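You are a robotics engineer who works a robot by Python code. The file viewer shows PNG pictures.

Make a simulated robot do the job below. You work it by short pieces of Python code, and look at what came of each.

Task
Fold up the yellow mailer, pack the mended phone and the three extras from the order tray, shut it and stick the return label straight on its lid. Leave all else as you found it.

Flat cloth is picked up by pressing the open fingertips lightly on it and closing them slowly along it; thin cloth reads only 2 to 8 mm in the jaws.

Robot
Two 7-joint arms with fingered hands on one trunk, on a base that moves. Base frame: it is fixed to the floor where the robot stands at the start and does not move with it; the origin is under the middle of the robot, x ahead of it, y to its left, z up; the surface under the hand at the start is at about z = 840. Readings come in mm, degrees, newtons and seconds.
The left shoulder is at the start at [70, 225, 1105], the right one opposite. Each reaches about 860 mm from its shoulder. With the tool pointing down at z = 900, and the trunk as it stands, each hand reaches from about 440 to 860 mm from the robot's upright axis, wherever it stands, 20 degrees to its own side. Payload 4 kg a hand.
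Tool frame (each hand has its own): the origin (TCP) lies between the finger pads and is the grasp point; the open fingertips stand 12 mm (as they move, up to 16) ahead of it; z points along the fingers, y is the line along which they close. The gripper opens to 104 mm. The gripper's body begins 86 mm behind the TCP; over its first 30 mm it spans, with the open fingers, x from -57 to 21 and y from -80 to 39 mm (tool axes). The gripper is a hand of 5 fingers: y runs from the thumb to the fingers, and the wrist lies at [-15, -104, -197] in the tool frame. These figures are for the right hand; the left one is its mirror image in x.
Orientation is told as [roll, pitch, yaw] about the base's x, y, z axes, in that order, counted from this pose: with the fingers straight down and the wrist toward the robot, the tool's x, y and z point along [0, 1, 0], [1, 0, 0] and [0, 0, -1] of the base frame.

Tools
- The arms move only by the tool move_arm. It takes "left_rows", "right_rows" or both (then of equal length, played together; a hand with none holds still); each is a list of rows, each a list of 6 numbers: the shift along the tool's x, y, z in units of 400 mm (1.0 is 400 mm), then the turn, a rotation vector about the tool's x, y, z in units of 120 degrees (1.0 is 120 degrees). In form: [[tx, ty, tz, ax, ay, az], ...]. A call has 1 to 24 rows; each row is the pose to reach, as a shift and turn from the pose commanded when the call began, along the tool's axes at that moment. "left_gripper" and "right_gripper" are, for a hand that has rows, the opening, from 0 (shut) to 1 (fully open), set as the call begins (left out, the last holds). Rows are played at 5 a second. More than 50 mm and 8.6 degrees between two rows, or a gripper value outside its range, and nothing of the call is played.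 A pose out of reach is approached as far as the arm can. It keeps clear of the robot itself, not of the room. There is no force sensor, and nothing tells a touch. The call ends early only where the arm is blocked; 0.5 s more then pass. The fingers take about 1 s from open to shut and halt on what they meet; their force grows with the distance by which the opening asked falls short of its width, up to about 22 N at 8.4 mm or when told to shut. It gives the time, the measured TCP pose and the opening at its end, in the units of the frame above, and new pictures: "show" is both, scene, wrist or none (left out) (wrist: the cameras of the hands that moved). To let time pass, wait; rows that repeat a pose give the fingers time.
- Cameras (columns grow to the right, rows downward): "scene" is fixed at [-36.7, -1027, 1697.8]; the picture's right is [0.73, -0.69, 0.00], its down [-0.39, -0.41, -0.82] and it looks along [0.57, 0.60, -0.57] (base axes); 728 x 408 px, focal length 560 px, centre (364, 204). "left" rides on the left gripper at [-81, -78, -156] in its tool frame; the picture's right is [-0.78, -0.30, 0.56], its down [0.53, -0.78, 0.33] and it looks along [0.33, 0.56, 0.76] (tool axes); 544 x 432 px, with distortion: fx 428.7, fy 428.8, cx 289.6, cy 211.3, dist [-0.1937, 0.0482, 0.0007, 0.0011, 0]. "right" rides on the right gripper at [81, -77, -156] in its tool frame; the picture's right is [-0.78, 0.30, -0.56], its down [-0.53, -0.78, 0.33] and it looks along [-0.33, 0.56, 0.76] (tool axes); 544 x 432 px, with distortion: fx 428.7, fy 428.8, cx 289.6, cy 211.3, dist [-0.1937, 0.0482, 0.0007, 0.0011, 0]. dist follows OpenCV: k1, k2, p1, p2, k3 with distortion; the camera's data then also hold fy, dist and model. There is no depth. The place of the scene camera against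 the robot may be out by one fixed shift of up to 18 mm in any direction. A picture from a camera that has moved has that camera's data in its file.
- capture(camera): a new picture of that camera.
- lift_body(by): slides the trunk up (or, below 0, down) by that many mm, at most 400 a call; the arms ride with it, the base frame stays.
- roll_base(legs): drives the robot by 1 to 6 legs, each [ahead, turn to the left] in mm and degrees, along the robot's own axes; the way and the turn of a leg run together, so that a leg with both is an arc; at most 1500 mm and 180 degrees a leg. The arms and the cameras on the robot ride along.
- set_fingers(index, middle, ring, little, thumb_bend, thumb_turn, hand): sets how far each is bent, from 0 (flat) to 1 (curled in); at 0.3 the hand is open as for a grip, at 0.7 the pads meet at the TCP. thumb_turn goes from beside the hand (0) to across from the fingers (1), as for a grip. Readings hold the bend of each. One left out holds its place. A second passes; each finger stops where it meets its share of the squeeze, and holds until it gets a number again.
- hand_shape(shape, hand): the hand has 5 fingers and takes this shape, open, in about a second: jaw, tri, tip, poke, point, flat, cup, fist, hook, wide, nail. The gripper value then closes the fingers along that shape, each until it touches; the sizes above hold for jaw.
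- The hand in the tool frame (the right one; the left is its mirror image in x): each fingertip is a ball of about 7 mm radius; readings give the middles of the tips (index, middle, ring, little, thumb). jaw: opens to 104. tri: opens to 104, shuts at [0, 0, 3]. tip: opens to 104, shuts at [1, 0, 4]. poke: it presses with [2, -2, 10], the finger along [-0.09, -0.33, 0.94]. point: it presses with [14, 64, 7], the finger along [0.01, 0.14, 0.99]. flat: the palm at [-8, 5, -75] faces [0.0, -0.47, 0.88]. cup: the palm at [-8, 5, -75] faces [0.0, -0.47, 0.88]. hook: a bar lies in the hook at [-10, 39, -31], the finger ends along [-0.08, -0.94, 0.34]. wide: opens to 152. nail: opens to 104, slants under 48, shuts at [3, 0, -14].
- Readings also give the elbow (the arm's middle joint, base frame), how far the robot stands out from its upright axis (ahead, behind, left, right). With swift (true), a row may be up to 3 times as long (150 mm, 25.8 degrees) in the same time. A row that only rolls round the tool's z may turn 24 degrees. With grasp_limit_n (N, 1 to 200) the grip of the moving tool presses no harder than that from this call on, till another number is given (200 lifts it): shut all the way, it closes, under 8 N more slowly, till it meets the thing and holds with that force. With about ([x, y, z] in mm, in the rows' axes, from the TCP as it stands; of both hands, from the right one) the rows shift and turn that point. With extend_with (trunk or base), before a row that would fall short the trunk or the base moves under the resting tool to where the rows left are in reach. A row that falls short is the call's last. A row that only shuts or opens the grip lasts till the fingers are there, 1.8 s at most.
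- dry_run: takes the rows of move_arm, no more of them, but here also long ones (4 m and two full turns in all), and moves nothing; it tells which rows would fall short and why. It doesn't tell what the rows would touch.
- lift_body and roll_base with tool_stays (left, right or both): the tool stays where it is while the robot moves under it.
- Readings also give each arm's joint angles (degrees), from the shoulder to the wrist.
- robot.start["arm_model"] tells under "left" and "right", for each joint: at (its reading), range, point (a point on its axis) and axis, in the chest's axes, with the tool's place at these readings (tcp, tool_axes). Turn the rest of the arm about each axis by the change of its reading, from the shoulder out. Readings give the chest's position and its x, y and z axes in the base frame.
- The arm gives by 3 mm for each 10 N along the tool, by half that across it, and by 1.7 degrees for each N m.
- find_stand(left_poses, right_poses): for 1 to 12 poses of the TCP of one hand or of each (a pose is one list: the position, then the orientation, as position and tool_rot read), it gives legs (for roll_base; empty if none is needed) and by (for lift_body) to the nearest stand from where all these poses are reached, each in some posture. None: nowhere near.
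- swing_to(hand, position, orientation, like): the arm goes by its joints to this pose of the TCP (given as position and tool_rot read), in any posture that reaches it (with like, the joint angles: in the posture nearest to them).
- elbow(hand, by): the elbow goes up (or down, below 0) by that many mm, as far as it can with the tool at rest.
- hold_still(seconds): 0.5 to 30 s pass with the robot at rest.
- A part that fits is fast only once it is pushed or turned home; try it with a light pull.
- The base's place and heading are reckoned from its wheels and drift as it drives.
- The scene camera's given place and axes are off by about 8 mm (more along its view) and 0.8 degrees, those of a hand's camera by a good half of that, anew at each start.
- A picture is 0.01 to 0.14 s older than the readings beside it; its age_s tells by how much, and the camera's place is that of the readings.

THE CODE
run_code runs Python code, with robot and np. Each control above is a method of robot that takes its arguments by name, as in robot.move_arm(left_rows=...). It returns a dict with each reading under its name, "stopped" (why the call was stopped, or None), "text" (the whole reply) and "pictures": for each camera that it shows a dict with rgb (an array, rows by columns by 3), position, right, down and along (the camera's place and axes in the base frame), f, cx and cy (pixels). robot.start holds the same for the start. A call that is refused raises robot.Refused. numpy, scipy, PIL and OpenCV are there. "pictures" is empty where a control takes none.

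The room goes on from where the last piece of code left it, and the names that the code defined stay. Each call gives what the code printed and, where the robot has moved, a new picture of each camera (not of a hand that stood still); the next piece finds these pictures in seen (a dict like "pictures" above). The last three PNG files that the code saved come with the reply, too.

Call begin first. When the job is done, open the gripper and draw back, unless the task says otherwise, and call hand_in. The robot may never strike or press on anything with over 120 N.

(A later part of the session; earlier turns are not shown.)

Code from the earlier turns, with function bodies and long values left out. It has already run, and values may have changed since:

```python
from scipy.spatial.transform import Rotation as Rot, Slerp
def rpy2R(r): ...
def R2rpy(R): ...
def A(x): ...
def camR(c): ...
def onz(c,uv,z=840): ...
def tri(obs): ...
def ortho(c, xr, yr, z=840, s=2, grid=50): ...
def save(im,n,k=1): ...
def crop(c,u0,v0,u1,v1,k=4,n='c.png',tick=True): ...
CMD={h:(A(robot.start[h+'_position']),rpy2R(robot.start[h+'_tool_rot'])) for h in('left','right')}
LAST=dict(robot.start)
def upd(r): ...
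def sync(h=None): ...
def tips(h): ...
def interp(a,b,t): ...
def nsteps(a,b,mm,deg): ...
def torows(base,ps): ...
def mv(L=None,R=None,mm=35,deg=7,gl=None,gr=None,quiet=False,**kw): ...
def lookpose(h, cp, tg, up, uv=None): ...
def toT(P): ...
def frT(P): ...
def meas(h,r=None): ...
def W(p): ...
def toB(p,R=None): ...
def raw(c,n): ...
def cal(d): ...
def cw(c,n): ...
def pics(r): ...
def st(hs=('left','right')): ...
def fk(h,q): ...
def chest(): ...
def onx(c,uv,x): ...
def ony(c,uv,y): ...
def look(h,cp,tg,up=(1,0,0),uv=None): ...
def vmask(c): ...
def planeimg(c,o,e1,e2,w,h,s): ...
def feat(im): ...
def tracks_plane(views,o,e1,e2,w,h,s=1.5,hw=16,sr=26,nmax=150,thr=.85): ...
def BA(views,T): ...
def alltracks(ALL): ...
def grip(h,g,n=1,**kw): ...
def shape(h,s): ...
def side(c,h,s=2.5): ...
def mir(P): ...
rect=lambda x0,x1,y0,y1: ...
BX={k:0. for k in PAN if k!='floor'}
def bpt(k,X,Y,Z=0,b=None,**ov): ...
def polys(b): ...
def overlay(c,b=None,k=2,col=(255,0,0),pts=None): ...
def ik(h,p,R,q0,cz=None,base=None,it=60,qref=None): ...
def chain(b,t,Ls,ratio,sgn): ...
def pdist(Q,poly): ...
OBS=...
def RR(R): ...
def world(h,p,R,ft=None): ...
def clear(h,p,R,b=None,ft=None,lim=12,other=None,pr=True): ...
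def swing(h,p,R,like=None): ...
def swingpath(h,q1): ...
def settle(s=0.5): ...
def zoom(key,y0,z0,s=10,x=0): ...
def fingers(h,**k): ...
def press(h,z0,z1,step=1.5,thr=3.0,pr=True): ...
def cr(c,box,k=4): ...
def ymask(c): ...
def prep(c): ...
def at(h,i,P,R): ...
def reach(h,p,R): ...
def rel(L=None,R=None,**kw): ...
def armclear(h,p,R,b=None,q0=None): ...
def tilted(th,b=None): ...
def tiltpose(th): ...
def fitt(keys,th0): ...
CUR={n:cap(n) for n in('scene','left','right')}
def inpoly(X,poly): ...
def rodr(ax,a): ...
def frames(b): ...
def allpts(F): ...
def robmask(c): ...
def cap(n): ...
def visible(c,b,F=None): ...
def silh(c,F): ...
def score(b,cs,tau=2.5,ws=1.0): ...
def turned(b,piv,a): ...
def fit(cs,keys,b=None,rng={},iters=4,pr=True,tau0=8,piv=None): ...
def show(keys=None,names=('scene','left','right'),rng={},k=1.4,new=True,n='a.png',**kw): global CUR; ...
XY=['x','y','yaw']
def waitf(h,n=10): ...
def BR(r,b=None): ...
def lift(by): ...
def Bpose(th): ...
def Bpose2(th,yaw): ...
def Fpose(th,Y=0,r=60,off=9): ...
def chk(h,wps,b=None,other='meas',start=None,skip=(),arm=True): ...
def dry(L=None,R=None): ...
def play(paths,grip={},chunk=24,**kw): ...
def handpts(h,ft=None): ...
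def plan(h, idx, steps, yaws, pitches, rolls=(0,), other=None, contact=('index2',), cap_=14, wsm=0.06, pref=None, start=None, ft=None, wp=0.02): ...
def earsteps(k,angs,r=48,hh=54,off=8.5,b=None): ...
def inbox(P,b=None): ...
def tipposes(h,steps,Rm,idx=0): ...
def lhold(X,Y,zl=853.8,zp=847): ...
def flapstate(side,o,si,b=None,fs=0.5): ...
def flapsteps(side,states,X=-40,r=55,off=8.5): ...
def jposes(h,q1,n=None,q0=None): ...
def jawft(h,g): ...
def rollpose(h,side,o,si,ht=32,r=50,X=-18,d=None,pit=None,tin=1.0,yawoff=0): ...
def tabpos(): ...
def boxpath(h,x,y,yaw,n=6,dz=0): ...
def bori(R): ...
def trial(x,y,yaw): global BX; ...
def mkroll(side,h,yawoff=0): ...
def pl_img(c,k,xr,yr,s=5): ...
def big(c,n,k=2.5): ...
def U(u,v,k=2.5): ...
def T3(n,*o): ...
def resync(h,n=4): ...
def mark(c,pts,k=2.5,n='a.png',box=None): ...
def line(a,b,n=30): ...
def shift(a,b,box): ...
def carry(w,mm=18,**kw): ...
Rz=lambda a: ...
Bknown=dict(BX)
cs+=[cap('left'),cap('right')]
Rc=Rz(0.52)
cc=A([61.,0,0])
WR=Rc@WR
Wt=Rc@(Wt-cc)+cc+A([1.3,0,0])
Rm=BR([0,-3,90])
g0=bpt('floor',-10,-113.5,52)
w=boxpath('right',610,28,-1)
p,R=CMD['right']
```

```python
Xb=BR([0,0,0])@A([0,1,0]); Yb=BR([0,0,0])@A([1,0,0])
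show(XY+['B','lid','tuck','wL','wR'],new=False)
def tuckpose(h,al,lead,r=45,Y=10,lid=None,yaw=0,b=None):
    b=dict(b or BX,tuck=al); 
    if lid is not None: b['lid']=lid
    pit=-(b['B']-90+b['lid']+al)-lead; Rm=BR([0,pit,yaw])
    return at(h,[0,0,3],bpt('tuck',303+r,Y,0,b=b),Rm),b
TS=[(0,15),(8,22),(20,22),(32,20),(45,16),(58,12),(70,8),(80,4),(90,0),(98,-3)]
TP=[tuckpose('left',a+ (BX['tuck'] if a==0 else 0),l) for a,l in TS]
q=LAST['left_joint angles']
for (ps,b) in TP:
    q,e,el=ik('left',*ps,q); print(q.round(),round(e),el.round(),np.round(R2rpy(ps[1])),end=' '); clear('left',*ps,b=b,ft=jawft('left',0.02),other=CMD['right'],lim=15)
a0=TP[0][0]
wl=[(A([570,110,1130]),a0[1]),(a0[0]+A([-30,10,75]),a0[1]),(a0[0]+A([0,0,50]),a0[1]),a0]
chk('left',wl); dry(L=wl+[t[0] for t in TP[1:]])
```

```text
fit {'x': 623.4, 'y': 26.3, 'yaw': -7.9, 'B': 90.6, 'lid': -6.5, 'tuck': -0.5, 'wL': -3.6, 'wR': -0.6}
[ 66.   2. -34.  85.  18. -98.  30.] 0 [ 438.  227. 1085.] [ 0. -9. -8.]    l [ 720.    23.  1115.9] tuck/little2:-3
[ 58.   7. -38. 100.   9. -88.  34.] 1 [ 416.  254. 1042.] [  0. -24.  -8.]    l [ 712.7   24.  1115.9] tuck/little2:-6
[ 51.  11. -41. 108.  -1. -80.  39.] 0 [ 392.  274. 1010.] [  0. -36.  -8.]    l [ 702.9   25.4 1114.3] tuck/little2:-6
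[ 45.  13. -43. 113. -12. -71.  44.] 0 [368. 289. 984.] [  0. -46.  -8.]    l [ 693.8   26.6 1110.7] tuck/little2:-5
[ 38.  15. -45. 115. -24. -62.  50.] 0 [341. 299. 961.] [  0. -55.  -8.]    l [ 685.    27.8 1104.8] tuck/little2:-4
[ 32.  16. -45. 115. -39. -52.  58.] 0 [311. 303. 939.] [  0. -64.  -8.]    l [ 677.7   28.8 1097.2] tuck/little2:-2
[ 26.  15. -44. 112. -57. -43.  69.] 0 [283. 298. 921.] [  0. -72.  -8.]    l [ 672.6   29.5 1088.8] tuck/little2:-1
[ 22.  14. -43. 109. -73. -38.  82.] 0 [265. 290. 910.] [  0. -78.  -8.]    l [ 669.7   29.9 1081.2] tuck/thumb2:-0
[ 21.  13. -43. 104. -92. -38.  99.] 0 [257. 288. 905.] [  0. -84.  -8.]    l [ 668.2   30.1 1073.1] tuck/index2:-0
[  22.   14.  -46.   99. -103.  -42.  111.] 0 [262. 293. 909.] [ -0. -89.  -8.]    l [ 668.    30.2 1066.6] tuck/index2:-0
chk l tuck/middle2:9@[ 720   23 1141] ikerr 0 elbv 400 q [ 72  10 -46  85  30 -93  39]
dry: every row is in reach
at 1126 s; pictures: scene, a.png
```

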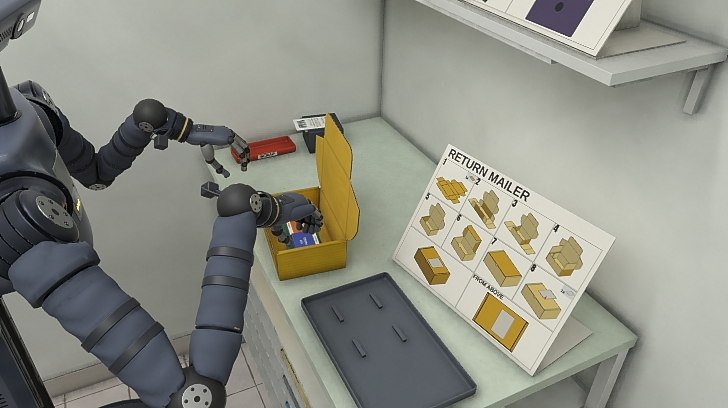

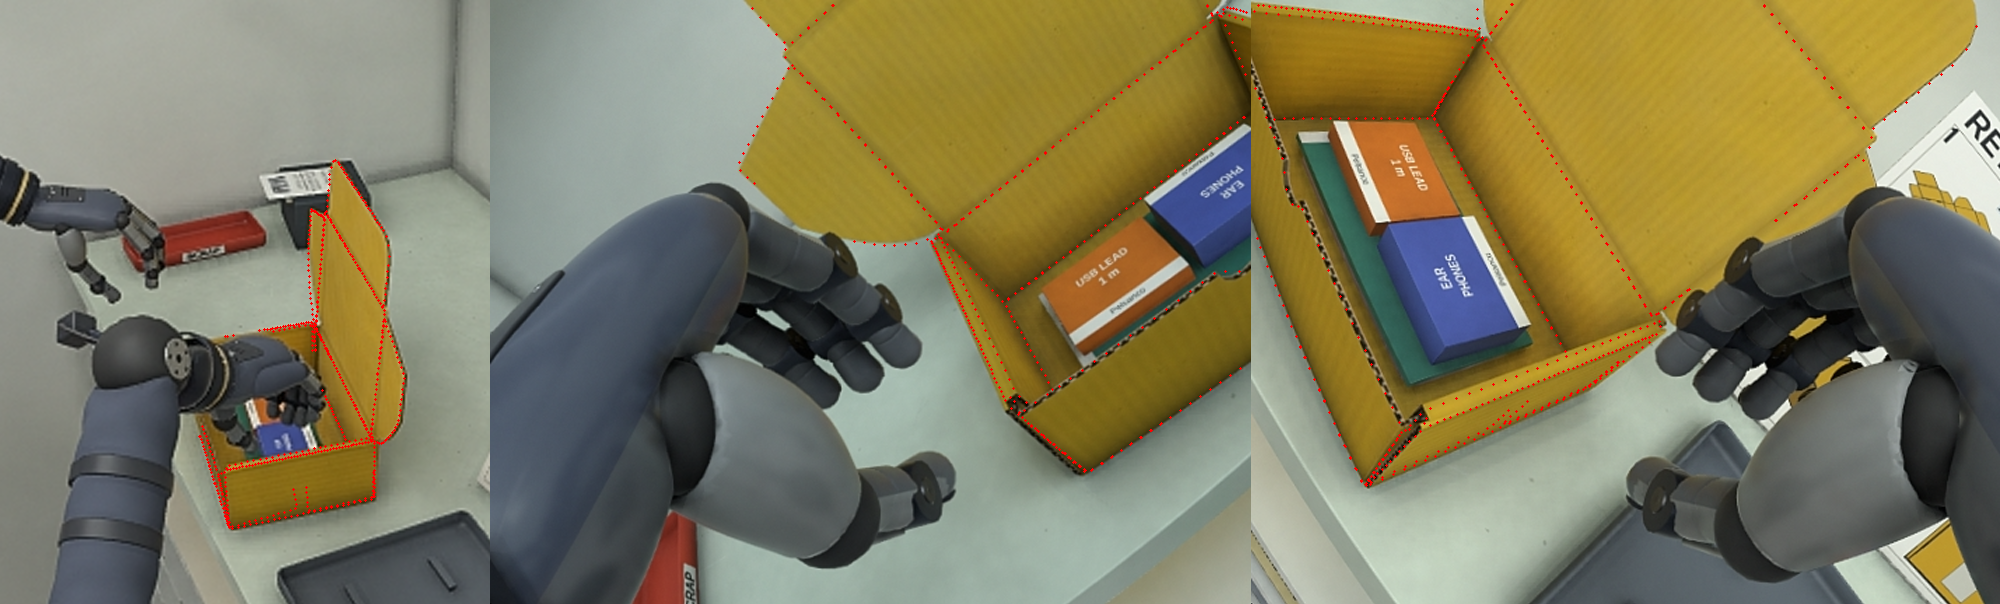

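```python
cs=list(CUR.values())
mv(L=wl[:1],R=(A([590,-150,1030]),rpy2R([0,-35,45])),mm=20,deg=5,gl=0.42); settle(); settle()
show(); cs+=[CUR['left'],CUR['right']]
BX.update(B=85.3,lid=1,tuck=0,wL=0,wR=0)
BX.update(fit(cs,XY)); BX.update(fit(cs,XY+['F','B','lid','tuck','wL','wR']))
show(new=False)
```

```text
L [ 568.6  111.1 1129.5] [ 0.  -8.6 -7.8] w 40.0 err [-1.4  1.1 -0.5] [-0.  -0.   0.1] q [  63   24  -36  124   39 -115   47] elb [ 407.  350. 1081.]
R [ 588.5 -152.3 1029. ] [  0.1 -34.7  44.7] w 26.7 err [-1.5 -2.3 -1. ] [-0.2  0.3 -0.2] q [ 23  52 -21 122  66 -42  -4] elb [ 228. -479. 1019.]
fit {'x': 623.8, 'y': 25.9, 'yaw': -8.2}
fit {'x': 623.7, 'y': 26.0, 'yaw': -8.1, 'F': 85.1, 'B': 84.7, 'lid': 1.4, 'tuck': 2.6, 'wL': 3.0, 'wR': 3.7}
at 1129 s; pictures: scene, right, left, a.png
```

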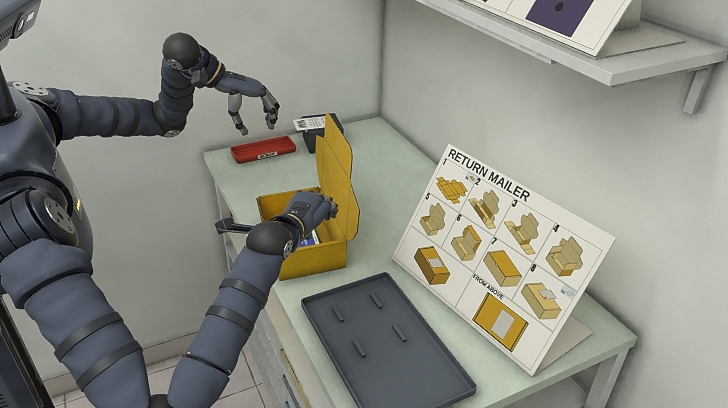

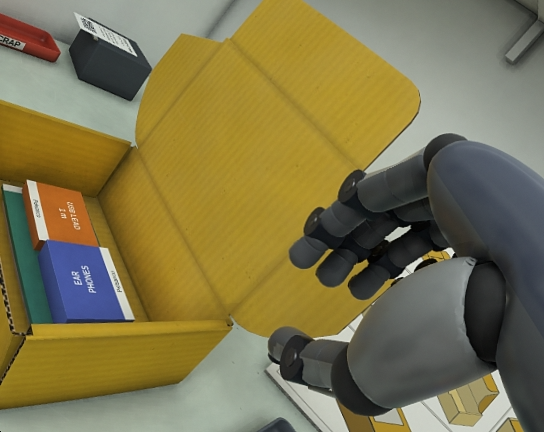

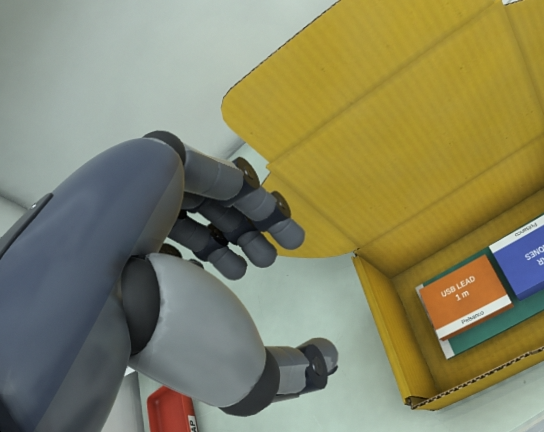

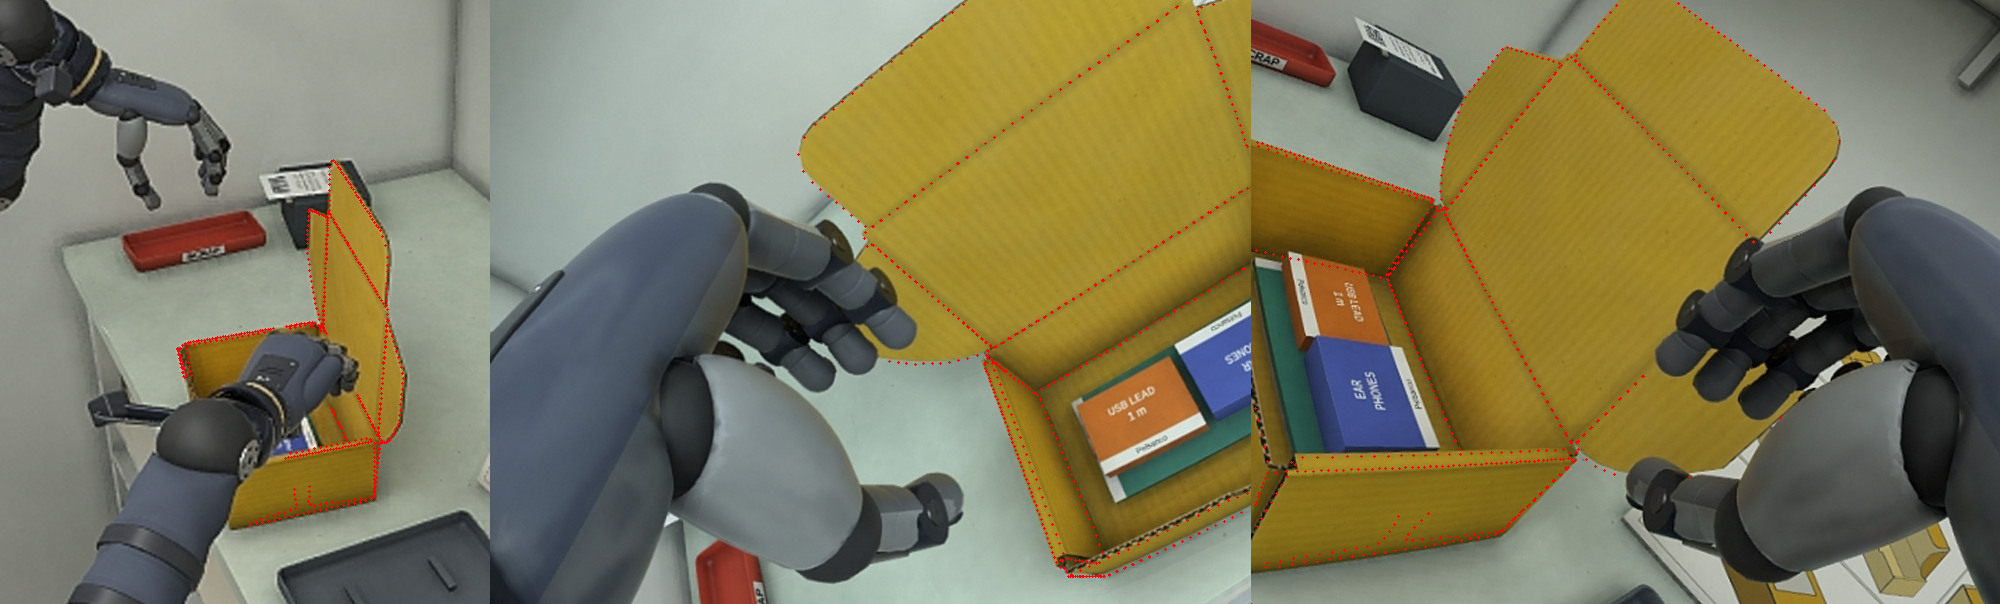

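```python
Xb=BR([0,0,0])@A([0,1,0]); Yb=BR([0,0,0])@A([1,0,0]); B_t=dict(BX)
TP=[tuckpose('left',a+(BX['tuck'] if a==0 else 0),l) for a,l in TS]; a0=TP[0][0]
wl=[(a0[0]+A([-30,10,75]),a0[1]),(a0[0]+A([-3,0,50]),a0[1]),a0]
chk('left',wl); ok=dry(L=wl+[t[0] for t in TP[1:]])
mv(L=wl,mm=15,deg=5); settle()
mv(L=CMD['left'],gl=0.0,grasp_limit_n=200); waitf('left')
show(n='b.png')
for ps,b in TP[1:5]:
    mv(L=ps,mm=3,deg=3); settle()
BX['tuck']=45
show(XY+['B','lid','tuck'],rng={'tuck':(5,60),'lid':(-10,15)})
```

```text
chk l tuck/little1:14@[ 719   23 1116] ikerr 0 elbv 344 q [ 70  11 -47  90  26 -91  41]
dry: every row is in reach
L [ 719.8   25.  1116.3] [ -0.2 -13.6  -7.8] w 40.0 err [1.  2.4 0.1] [-0.2  0.1  0.2] q [ 76  16 -56  90  34 -87  48] elb [ 448.  301. 1140.]
L [ 719.5   25.3 1116.3] [ -0.1 -13.4  -8.1] w 0.0 err [0.7 2.6 0.1] [-0.1  0.3 -0. ] q [ 76  16 -56  90  34 -87  48] elb [ 444.  301. 1139.]
left jaw [[-7.1, 3.1, 4.6], [10.6, 2.5, 3.1], [27.4, 2.2, 1.1], [41.9, 3.3, -12.1], [-1.2, -9.2, 3.0]]
L [ 715.2   23.7 1116.8] [ -0.2 -25.9  -8. ] w 0.0 err [1.1 0.4 0.9] [-0.2  0.2 -0. ] q [ 72  20 -58 100  22 -82  54] elb [ 431.  322. 1111.]
L [ 705.5   26.7 1114.9] [ -0.  -37.7  -7.8] w 0.0 err [1.1 2.  1. ] [0.  0.3 0.3] q [ 66  24 -61 108   7 -77  60] elb [ 415.  341. 1085.]
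L [ 695.2   26.  1110.9] [  0.  -47.6  -7.9] w 0.0 err [-0.2  0.   0.9] [0.1 0.4 0.2] q [ 60  25 -63 113  -8 -73  66] elb [ 397.  351. 1059.]
L [ 687.4   25.3 1106.4] [  0.3 -56.9  -8.4] w 0.0 err [ 0.6 -1.9  2.5] [ 0.2  0.1 -0.1] q [ 56  27 -66 115 -23 -68  73] elb [ 385.  360. 1043.]
fit {'x': 645.7, 'y': 15.9, 'yaw': 1.1, 'B': 85.6, 'lid': 8.9, 'tuck': 37.8}
at 1145 s; pictures: scene, left, b.png, a.png
```

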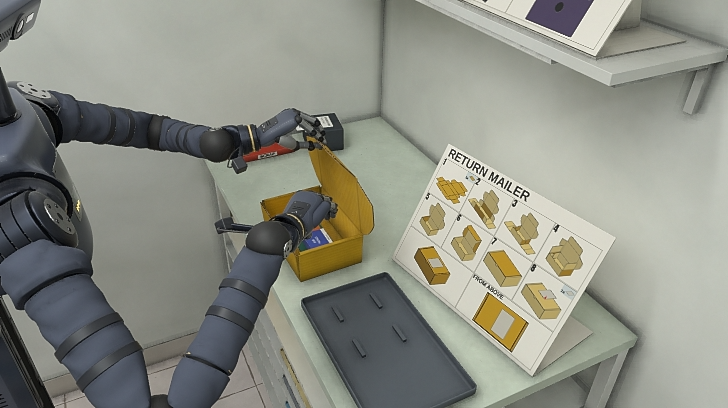

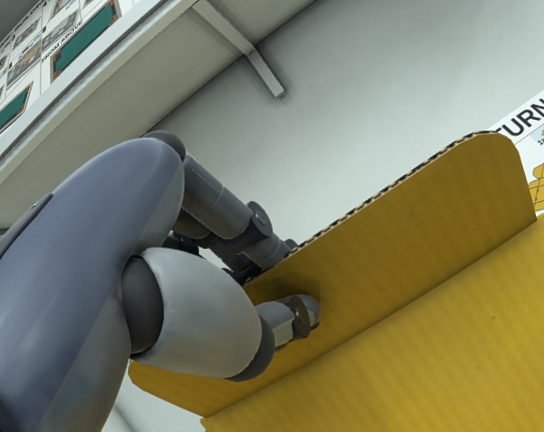

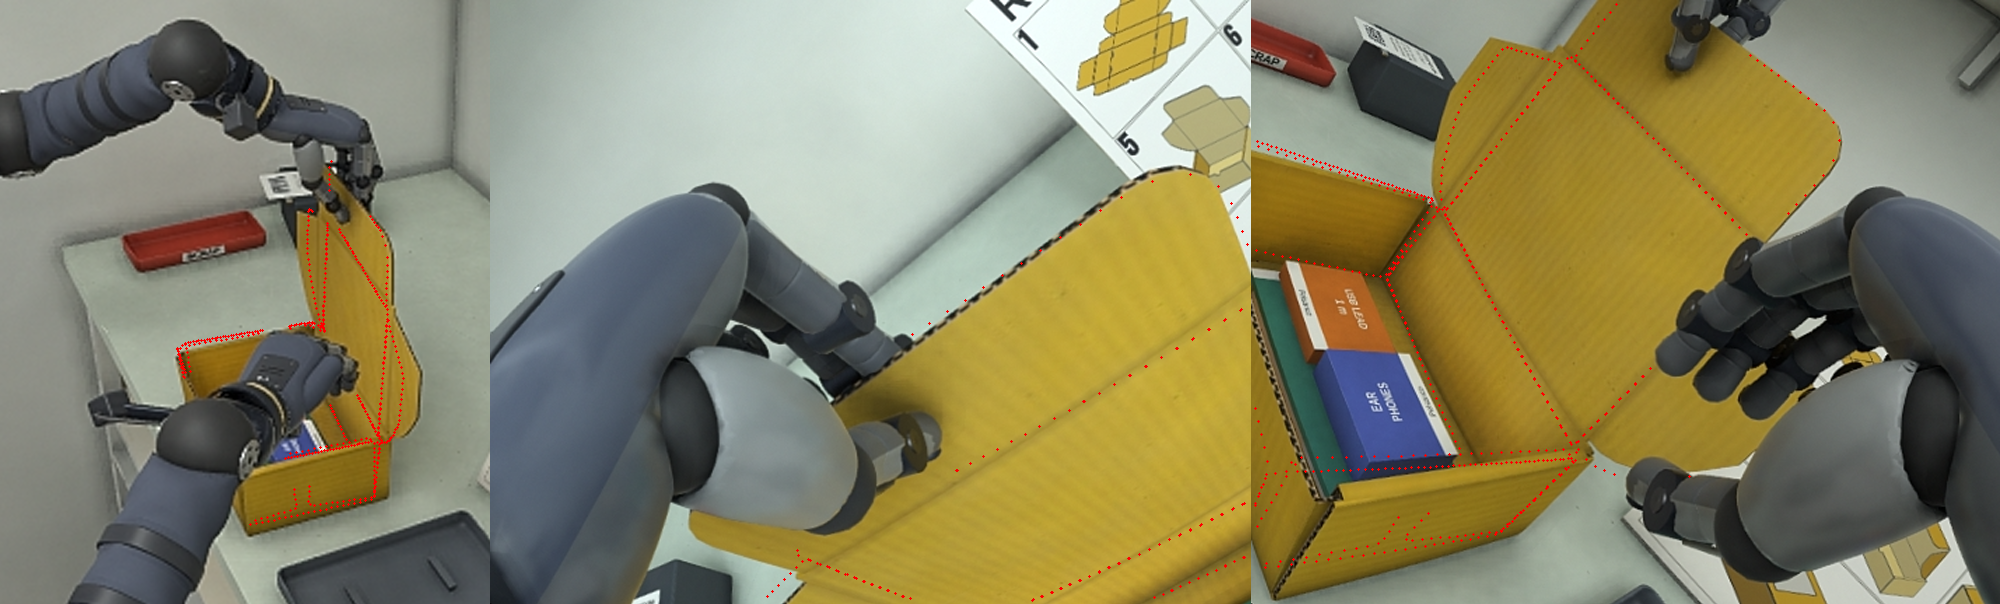

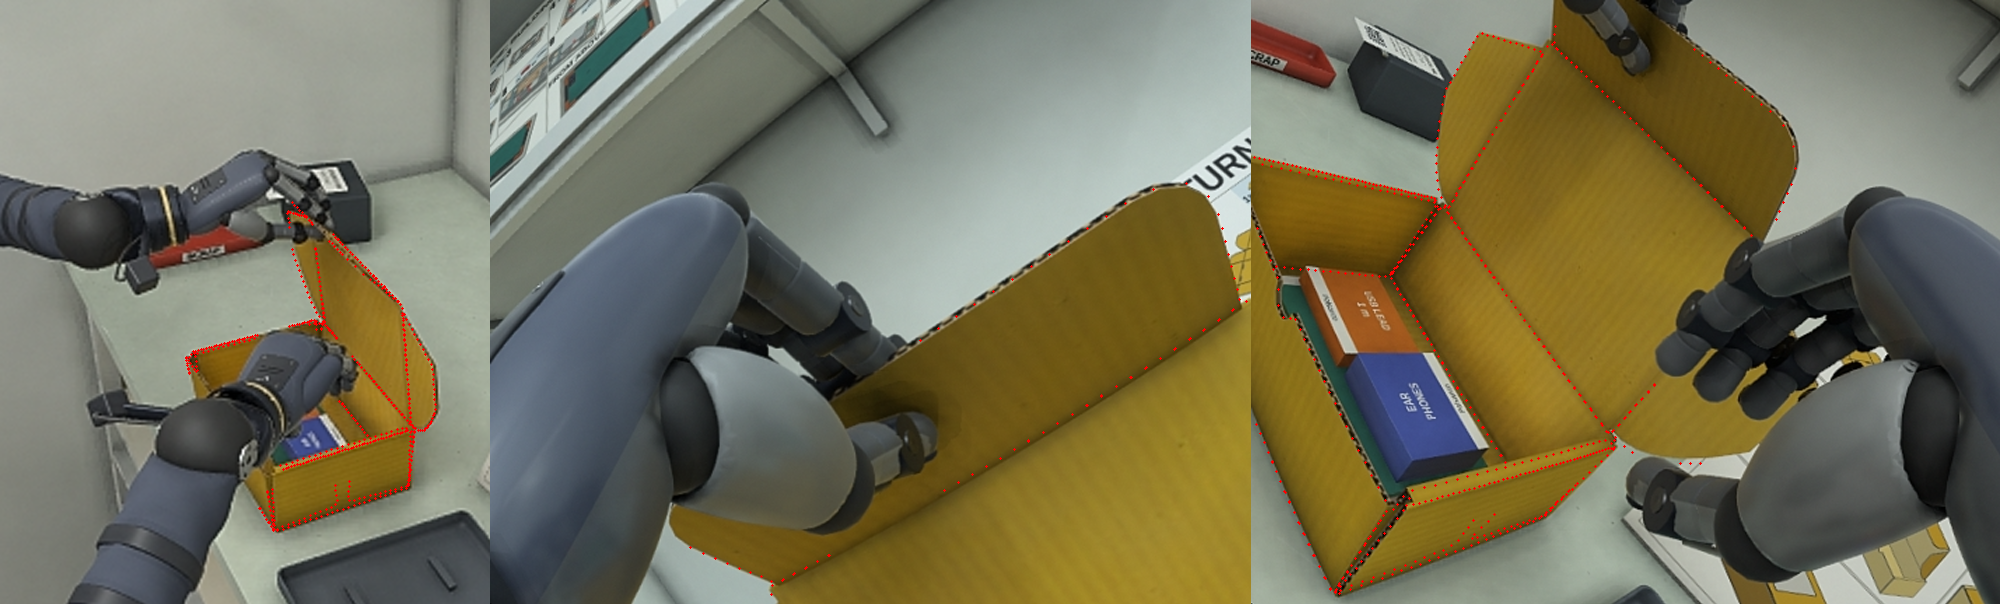

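```python
def pinchloc(h,k='tuck'):
    p,R=meas(h); P=p+R@A([0,-2,3]); Rk,t=frames(BX)[k]; return Rk.T@(P-t)
def tuckrel(h,al,lead,lid,r,Y,tw):
    # hand twisted by tw about its own z against the flap
    b=dict(BX,tuck=al,lid=lid); pit=-(b['B']-90+lid+al)-lead
    Rm=BR([0,pit,0])@rodr((0,0,1),np.radians(tw)); return at(h,[0,-2,3],bpt('tuck',303+r,Y,0,b=b),Rm)
def handrel(h):
    Rk,t=frames(BX)['tuck']; p,R=meas(h); b=BX; R0_=BR([0,-(b['B']-90+b['lid']+b['tuck']),0])
    return np.degrees(Rot.from_matrix(R0_.T@R).as_rotvec()).round(1)
print(pinchloc('left'),handrel('left'))
L_=pinchloc('left'); tw=handrel('left')[2]
for al,lead,lid in ((44,12,5),(54,6,1),(66,2,-2)):
    mv(L=tuckrel('left',al,lead,lid,L_[0]-303,L_[1],tw),mm=3,deg=3); settle()
BX.update(tuck=66,lid=-2)
show(XY+['B','lid','tuck'],rng={'tuck':(45,80),'lid':(-10,15)})
print(pinchloc('left'),handrel('left'))
```

```text
[347.4   8.4  -2.8] [-14.5  -6.8   6.1]
L [ 694.7   26.5 1106. ] [  8.7 -56.   -9.8] w 0.0 err [0.5 1.4 2.3] [-0.2  0.1 -0.3] q [ 58  23 -67 112 -24 -75  68] elb [ 398.  339. 1045.]
L [ 701.3   26.6 1104.1] [  8.7 -56.   -9.7] w 0.0 err [-0.3  1.5  4.1] [-0.2  0.1 -0.2] q [ 58  23 -67 110 -24 -74  68] elb [ 400.  335. 1042.]
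L [ 704.3   27.3 1098.2] [ 10.8 -61.1 -11.2] w 0.0 err [-0.8  2.1  4.7] [-0.2 -0.1  0.1] q [ 56  23 -70 108 -32 -72  73] elb [ 390.  337. 1039.]
fit {'x': 649.6, 'y': 12.7, 'yaw': 4.5, 'B': 87.3, 'lid': -2.4, 'tuck': 56.6}
[348.1  10.2   1.7] [-10.3  -2.3   7.8]
at 1150 s; pictures: scene, left, a.png
```

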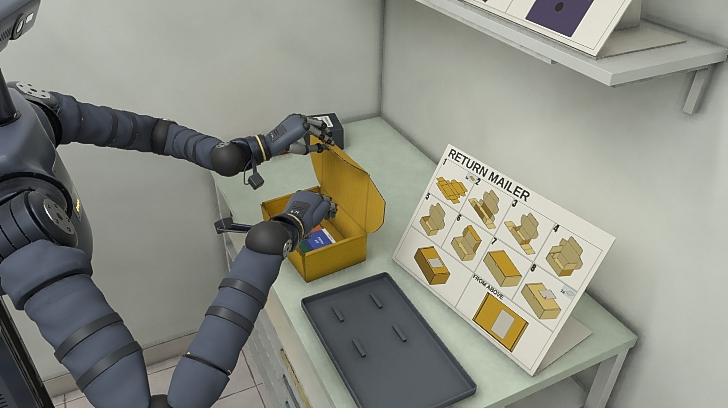

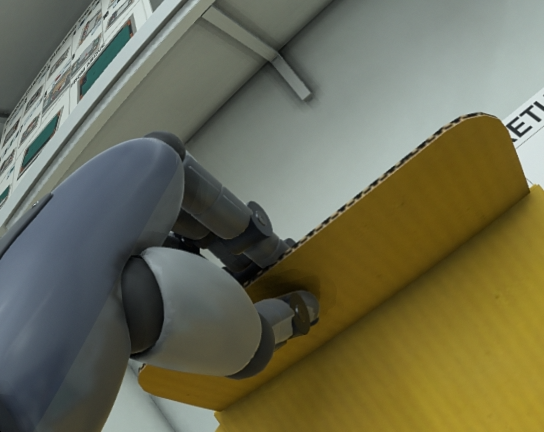

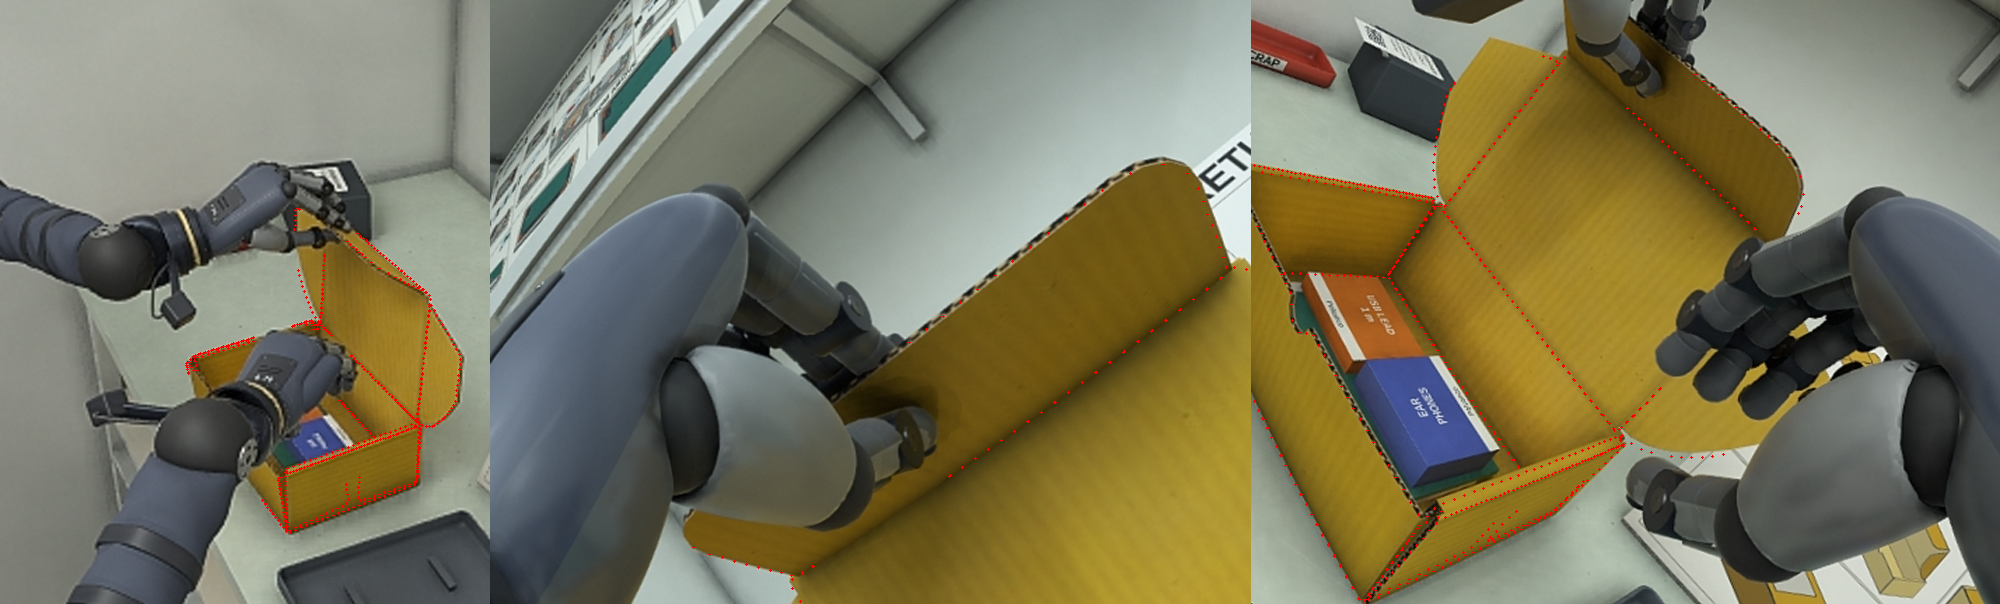

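```python
L_=pinchloc('left')
for al,lead,lid in ((74,0,-3),(84,-4,-3),(92,-8,-3)):
    mv(L=tuckrel('left',al,lead,lid,L_[0]-303,L_[1],8),mm=3,deg=3); settle()
BX.update(tuck=87,lid=-3)
show(XY+['B','lid','tuck'],rng={'tuck':(70,100),'lid':(-10,15)})
print(pinchloc('left'),handrel('left'))
```

```text
L [ 699.6   26.7 1091.6] [ 18.8 -67.  -16. ] w 0.0 err [-0.7  0.   3.8] [-0.2 -0.  -0.1] q [ 54  22 -73 106 -44 -74  76] elb [ 389.  334. 1024.]
L [ 697.8   26.3 1084.3] [ 26.8 -72.8 -23.4] w 0.0 err [ 0.1 -0.2  4.3] [-0.  -0.4 -0. ] q [ 52  22 -75 103 -54 -72  82] elb [ 381.  332. 1017.]
L [ 695.6   26.3 1078.5] [ 33.4 -76.2 -29.8] w 0.0 err [-1.1 -0.1  4.9] [-0.3 -0.2 -0.1] q [ 51  22 -76 101 -61 -73  86] elb [ 377.  330. 1010.]
fit {'x': 649.9, 'y': 12.7, 'yaw': 4.4, 'B': 88.2, 'lid': -4.5, 'tuck': 85.5}
[350.5  10.1   0.8] [0.7 0.  7.7]
at 1155 s; pictures: scene, left, a.png
```

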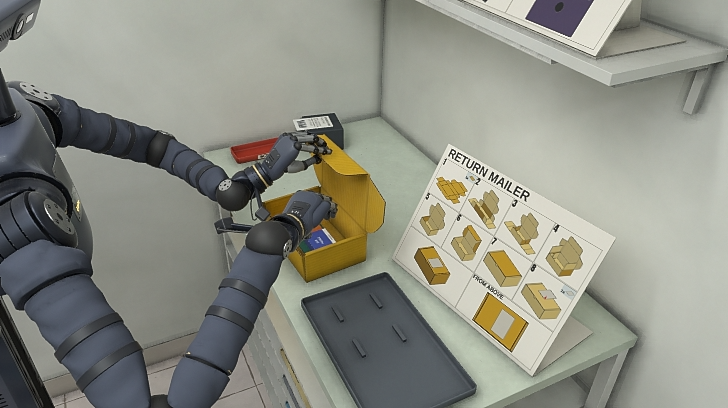

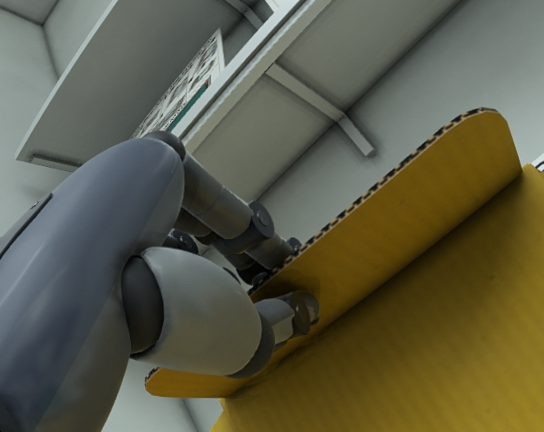

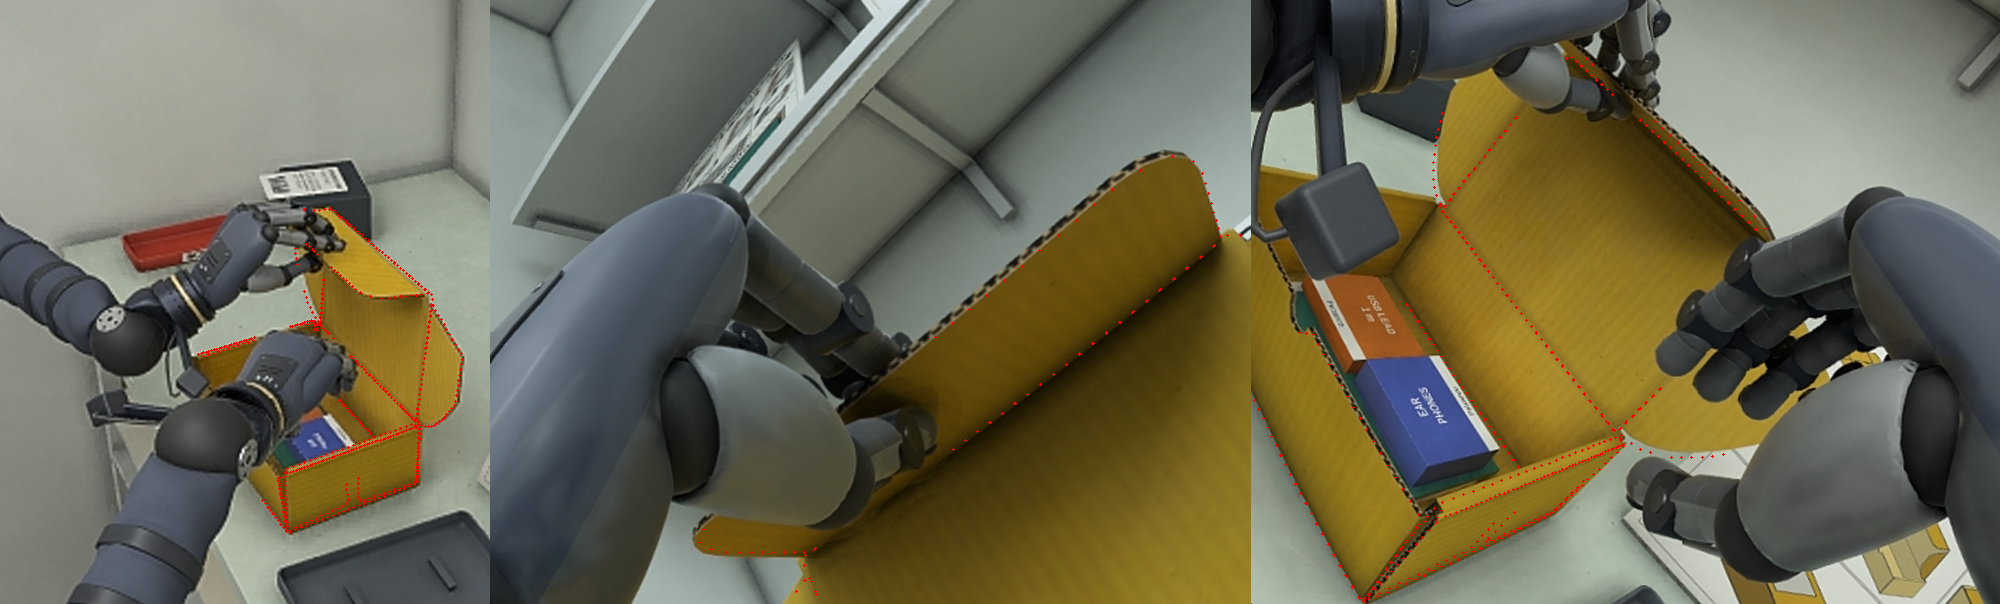

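```python
OBS.pop('card')
for i,z in enumerate((840,890,940,990,1040)): OBS['card%d'%i]=([790+(z-840)*0.55,-540,z],[1000,-95,z+50 if i<4 else 1110])
Xb=BR([0,0,0])@A([0,1,0]); Yb=BR([0,0,0])@A([1,0,0])
mv(R=(A([600,-210,1020]),rpy2R([0,-35,45])),mm=20); shape('right','point'); waitf('right')
def wingsteps(side,angs,Xl=243,r=50,off=8.5):
    s=1 if side=='L' else -1; k='w'+side; out=[]
    for a in angs:
        bb=dict(BX,**{k:max(a,BX[k])}); out.append((bpt(k,Xl,s*(108+r),-off,b=dict(bb,**{k:a})),bb,(k,)))
    return out
WANG=[-14,0,20,40,60,80,100,112,122]
show(XY+['B','lid','tuck','wR'])
PWR=plan('right',0,wingsteps('R',WANG),range(20,121,10),range(-70,11,10),(-30,-15,0,15,30),other=meas('left'),pref=(0,-40,70))
```

```text
R [ 597.4 -209.8 1020.9] [  0.1 -34.7  44.7] w 26.7 err [-2.6  0.2  0.9] [-0.2  0.3 -0.2] q [ 18  59 -16 116  84 -37 -20] elb [ 207. -505. 1042.]
right point [[13.8, 62.9, -0.3], [-9.1, -7.0, -58.3], [-25.2, -9.1, -63.6], [-36.8, -9.6, -66.8], [17.5, 31.0, -27.0]]
fit {'x': 651.0, 'y': 11.4, 'yaw': 4.5, 'B': 86.5, 'lid': -1.7, 'tuck': 85.4, 'wR': 6.5}
0 (30, -30, 40) [ 745 -178  969] wR/thumb2:5 |q [ 57  27 -32  45 111 -71 -53] e 0 [ 389 -367 1054]
1 (30, -20, 40) [ 729 -187  979] wR/index2:6 |q [ 59  31 -37  51 107 -73 -40] e 0 [ 388 -384 1069]
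2 (30, -10, 40) [ 709 -191  991] wR/index2:0 |q [ 63  34 -42  56 102 -76 -28] e 0 [ 388 -396 1086]
3 (30, -20, 40) [ 695 -183  983] wR/index2:0 |q [ 53  37 -37  65 107 -69 -34] e 0 [ 359 -413 1054]
4 (30, -30, 40) [ 685 -169  974] wR/index2:0 |q [ 45  37 -31  70 113 -64 -42] e 0 [ 335 -413 1024]
5 (30, -40, 40) [ 680 -149  967] wR/index2:0 |q [ 39  34 -26  71 118 -60 -53] e 0 [ 320 -400  995]
6 (30, -40, 40) [ 676 -132  967] wR/index2:0 |q [ 38  33 -27  74 116 -58 -51] e 0 [ 318 -397  991]
7 (30, -40, 40) [ 676 -121  967] wR/index2:0 |q [ 38  32 -28  75 116 -57 -50] e 0 [ 320 -393  990]
8 (30, -40, 40) [ 678 -113  967] wR/index2:0 |q [ 38  31 -28  75 115 -56 -50] e 0 [ 323 -389  989]
at 1160 s; pictures: scene, right, a.png
```

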